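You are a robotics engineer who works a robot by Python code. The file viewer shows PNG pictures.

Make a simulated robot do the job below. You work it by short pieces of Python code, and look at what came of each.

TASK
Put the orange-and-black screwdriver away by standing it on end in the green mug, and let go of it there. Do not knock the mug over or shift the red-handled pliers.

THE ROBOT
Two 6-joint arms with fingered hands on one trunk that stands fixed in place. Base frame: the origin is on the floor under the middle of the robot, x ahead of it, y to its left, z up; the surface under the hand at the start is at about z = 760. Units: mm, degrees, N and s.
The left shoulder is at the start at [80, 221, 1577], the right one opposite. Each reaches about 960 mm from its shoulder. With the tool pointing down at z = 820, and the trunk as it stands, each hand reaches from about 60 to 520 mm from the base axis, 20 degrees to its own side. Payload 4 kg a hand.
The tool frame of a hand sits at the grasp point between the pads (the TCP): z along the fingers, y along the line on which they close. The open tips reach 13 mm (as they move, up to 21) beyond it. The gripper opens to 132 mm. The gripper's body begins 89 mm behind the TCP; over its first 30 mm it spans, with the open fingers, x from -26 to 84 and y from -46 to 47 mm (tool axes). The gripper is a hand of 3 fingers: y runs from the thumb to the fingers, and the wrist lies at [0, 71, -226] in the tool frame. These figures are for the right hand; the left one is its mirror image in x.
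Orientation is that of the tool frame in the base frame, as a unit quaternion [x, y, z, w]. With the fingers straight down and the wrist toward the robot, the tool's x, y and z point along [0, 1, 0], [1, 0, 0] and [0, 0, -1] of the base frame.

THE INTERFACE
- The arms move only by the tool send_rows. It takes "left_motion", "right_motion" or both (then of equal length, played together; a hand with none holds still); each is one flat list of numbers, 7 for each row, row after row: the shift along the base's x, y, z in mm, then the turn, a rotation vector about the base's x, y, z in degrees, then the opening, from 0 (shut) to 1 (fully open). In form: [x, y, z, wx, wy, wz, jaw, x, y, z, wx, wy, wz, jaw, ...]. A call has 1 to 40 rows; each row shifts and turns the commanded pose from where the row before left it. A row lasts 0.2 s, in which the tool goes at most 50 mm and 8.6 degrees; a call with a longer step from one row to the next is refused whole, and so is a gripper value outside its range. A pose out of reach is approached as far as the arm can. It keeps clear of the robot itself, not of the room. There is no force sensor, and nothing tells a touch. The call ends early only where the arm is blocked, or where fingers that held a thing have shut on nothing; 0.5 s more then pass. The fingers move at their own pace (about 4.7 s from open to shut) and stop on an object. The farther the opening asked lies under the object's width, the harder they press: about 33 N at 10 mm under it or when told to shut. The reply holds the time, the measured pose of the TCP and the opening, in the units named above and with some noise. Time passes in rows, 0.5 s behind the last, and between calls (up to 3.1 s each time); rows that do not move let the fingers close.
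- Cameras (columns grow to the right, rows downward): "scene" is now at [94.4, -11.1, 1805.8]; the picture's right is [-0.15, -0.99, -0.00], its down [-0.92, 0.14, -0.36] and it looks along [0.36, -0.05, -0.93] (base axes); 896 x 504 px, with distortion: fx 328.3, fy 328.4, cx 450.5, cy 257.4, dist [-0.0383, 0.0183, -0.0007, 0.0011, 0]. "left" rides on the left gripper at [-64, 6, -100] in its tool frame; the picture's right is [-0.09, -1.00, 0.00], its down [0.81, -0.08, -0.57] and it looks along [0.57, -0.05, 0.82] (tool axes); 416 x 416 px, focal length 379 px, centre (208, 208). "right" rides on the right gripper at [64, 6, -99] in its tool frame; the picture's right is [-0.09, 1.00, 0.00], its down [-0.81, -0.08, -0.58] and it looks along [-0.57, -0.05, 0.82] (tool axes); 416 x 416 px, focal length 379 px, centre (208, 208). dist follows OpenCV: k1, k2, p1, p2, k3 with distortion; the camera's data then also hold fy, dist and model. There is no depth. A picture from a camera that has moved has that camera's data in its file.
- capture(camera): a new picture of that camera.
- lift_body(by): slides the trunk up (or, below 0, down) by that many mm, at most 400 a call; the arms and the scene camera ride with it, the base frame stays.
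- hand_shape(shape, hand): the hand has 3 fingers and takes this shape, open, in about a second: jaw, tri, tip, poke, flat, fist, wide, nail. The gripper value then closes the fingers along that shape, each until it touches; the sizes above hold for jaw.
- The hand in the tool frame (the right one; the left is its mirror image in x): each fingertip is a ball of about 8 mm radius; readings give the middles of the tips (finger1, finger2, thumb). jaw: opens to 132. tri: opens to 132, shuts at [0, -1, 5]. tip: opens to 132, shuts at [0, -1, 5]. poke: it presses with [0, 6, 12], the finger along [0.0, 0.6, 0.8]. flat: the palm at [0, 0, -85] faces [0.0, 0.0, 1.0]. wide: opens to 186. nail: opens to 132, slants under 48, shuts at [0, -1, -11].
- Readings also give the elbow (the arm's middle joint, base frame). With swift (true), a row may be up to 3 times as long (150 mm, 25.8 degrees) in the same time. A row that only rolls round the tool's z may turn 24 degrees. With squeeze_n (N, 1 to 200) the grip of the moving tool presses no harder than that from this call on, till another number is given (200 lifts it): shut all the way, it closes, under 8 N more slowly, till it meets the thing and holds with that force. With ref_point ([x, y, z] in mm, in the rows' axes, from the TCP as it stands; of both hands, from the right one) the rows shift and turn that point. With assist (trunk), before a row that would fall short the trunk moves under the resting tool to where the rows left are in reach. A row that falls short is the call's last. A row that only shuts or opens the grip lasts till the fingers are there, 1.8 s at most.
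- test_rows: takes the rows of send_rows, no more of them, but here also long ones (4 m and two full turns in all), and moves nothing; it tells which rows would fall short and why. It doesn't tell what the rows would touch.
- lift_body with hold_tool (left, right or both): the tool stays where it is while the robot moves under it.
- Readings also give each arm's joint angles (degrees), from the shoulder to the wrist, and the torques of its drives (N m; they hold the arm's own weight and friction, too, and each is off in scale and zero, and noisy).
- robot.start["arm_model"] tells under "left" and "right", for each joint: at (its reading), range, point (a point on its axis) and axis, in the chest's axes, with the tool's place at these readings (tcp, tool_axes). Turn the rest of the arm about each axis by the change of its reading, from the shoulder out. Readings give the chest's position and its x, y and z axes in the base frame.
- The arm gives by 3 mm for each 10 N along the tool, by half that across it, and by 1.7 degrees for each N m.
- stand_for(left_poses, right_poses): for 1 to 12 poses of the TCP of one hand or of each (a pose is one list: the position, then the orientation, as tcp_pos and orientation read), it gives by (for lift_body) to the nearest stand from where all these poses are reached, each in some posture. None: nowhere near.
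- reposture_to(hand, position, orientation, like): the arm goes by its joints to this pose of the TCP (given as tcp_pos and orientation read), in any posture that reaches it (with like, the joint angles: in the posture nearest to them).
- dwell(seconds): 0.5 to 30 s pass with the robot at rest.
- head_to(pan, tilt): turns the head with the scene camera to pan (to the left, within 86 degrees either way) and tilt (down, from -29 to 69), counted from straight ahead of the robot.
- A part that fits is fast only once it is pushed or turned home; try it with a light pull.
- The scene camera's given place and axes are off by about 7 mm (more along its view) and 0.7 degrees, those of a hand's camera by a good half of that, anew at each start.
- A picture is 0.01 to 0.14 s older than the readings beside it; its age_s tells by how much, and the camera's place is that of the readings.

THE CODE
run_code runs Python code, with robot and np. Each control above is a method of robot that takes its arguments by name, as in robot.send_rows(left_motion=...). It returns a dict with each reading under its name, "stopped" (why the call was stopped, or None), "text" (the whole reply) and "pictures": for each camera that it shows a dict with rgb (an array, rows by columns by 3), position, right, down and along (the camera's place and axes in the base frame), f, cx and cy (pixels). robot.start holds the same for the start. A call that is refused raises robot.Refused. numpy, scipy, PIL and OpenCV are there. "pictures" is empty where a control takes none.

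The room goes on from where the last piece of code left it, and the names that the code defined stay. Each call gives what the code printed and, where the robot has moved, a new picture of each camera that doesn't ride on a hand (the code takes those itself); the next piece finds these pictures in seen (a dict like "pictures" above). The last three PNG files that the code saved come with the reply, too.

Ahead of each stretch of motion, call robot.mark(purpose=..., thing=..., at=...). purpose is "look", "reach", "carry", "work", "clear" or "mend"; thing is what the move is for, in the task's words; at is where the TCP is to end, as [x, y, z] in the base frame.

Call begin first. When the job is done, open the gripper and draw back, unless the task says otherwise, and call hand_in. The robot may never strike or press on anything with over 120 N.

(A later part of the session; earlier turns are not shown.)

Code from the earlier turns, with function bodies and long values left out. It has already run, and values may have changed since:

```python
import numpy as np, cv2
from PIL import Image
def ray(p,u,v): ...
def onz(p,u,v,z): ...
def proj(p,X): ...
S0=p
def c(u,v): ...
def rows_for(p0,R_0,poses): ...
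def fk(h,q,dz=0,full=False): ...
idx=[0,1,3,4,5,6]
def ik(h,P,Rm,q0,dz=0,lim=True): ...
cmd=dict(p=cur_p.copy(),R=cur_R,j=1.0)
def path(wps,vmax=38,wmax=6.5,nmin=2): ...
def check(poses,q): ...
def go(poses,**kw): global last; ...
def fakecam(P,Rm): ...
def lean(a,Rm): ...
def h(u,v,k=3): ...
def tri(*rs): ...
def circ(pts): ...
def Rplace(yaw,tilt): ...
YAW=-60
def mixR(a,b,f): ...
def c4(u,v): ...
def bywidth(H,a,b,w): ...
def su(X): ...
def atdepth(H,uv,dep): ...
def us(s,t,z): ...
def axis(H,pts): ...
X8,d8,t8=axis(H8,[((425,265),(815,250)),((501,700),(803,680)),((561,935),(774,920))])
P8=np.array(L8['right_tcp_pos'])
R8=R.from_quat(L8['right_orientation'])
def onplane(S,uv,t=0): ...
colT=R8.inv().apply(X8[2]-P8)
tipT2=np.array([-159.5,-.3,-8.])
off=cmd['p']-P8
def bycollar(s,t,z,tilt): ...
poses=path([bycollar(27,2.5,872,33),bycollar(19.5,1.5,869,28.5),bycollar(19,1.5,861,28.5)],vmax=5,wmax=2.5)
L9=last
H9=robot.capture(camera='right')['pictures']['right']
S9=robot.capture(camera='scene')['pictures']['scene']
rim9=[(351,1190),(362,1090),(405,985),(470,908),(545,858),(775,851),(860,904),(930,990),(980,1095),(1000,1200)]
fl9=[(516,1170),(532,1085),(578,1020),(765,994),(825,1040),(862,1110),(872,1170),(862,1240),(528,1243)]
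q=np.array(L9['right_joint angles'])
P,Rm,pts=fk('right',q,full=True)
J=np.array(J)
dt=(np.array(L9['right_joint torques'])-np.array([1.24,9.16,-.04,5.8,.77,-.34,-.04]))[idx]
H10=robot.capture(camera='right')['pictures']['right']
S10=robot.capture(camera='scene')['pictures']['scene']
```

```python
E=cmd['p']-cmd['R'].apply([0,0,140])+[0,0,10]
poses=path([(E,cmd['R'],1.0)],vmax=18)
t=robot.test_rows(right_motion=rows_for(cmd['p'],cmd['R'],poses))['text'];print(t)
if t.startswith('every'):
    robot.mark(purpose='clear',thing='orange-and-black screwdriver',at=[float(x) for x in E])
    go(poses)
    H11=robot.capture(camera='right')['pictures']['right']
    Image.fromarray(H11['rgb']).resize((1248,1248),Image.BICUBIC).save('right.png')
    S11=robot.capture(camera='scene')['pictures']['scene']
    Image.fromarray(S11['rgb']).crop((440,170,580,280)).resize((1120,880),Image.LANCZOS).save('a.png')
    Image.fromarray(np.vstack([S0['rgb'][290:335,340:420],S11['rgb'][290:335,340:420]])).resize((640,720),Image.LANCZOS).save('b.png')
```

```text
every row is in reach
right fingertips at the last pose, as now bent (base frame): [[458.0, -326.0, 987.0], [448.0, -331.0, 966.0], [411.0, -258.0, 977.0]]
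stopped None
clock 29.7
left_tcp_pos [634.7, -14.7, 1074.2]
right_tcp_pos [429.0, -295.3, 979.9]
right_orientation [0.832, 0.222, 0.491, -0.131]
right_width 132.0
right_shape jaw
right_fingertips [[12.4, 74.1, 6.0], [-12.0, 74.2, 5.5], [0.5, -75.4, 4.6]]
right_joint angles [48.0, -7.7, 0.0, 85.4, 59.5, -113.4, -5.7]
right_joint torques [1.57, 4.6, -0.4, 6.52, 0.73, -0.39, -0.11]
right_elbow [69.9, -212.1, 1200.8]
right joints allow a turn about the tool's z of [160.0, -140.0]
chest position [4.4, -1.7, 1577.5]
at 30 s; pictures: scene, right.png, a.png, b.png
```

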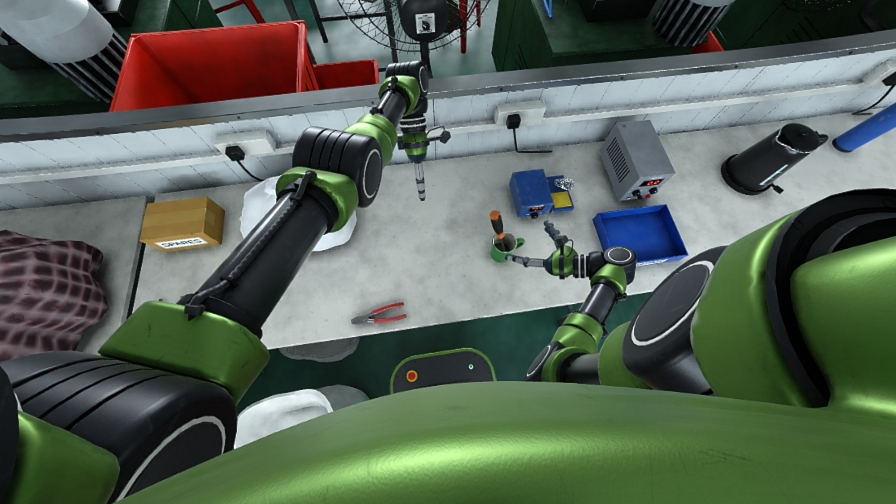

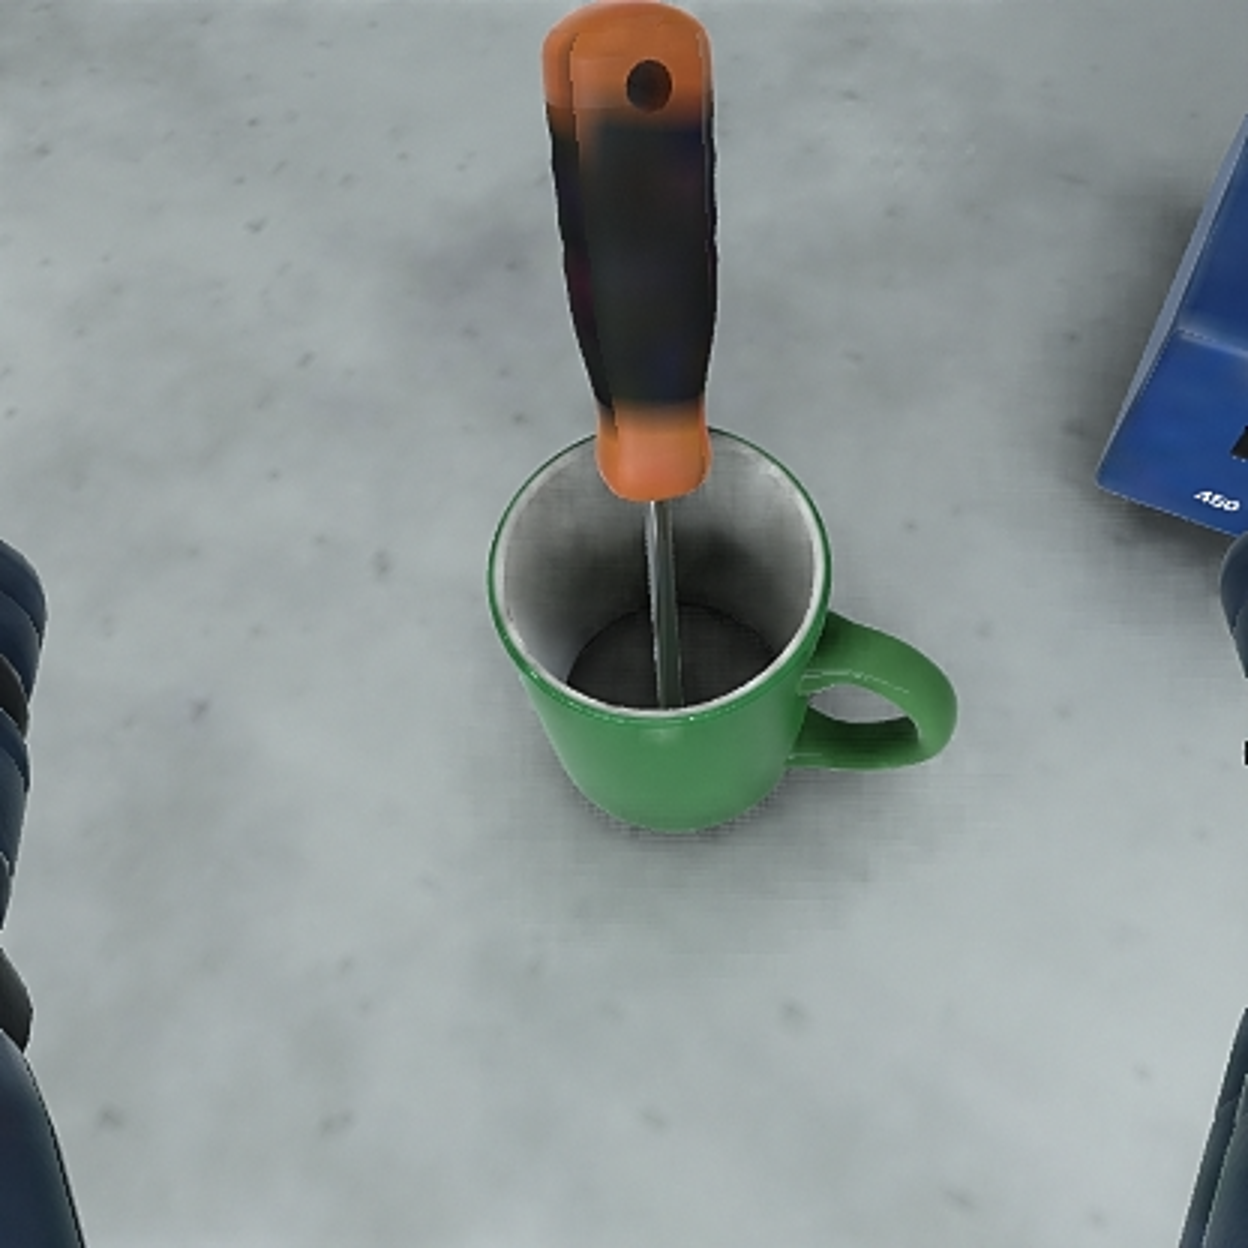

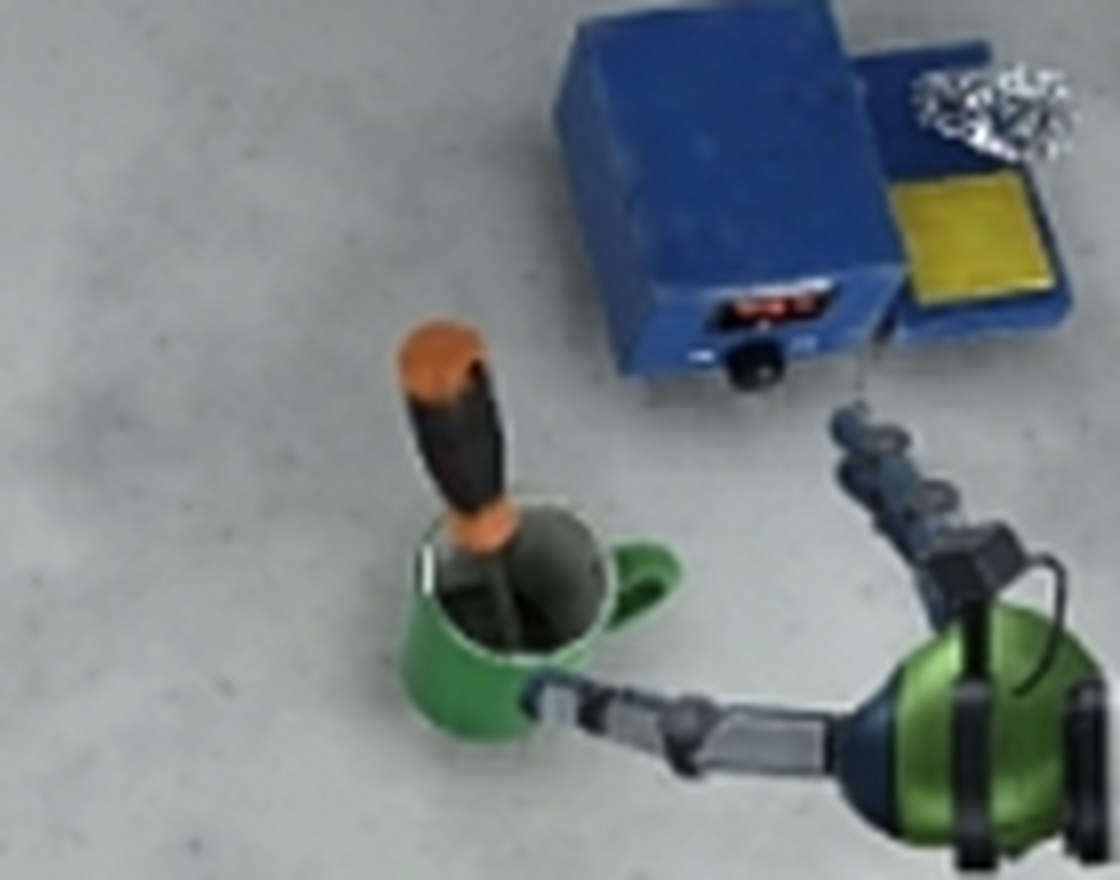

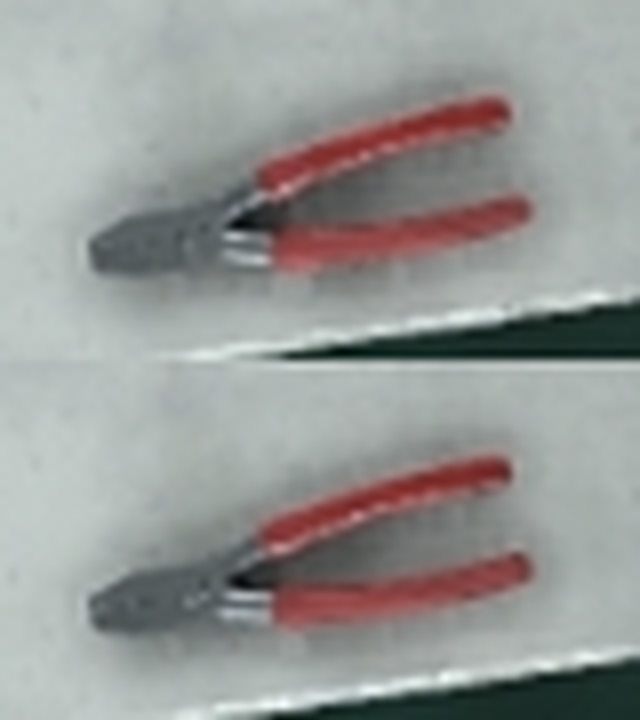

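Request:
hand_in()

```text
Handed in.
```

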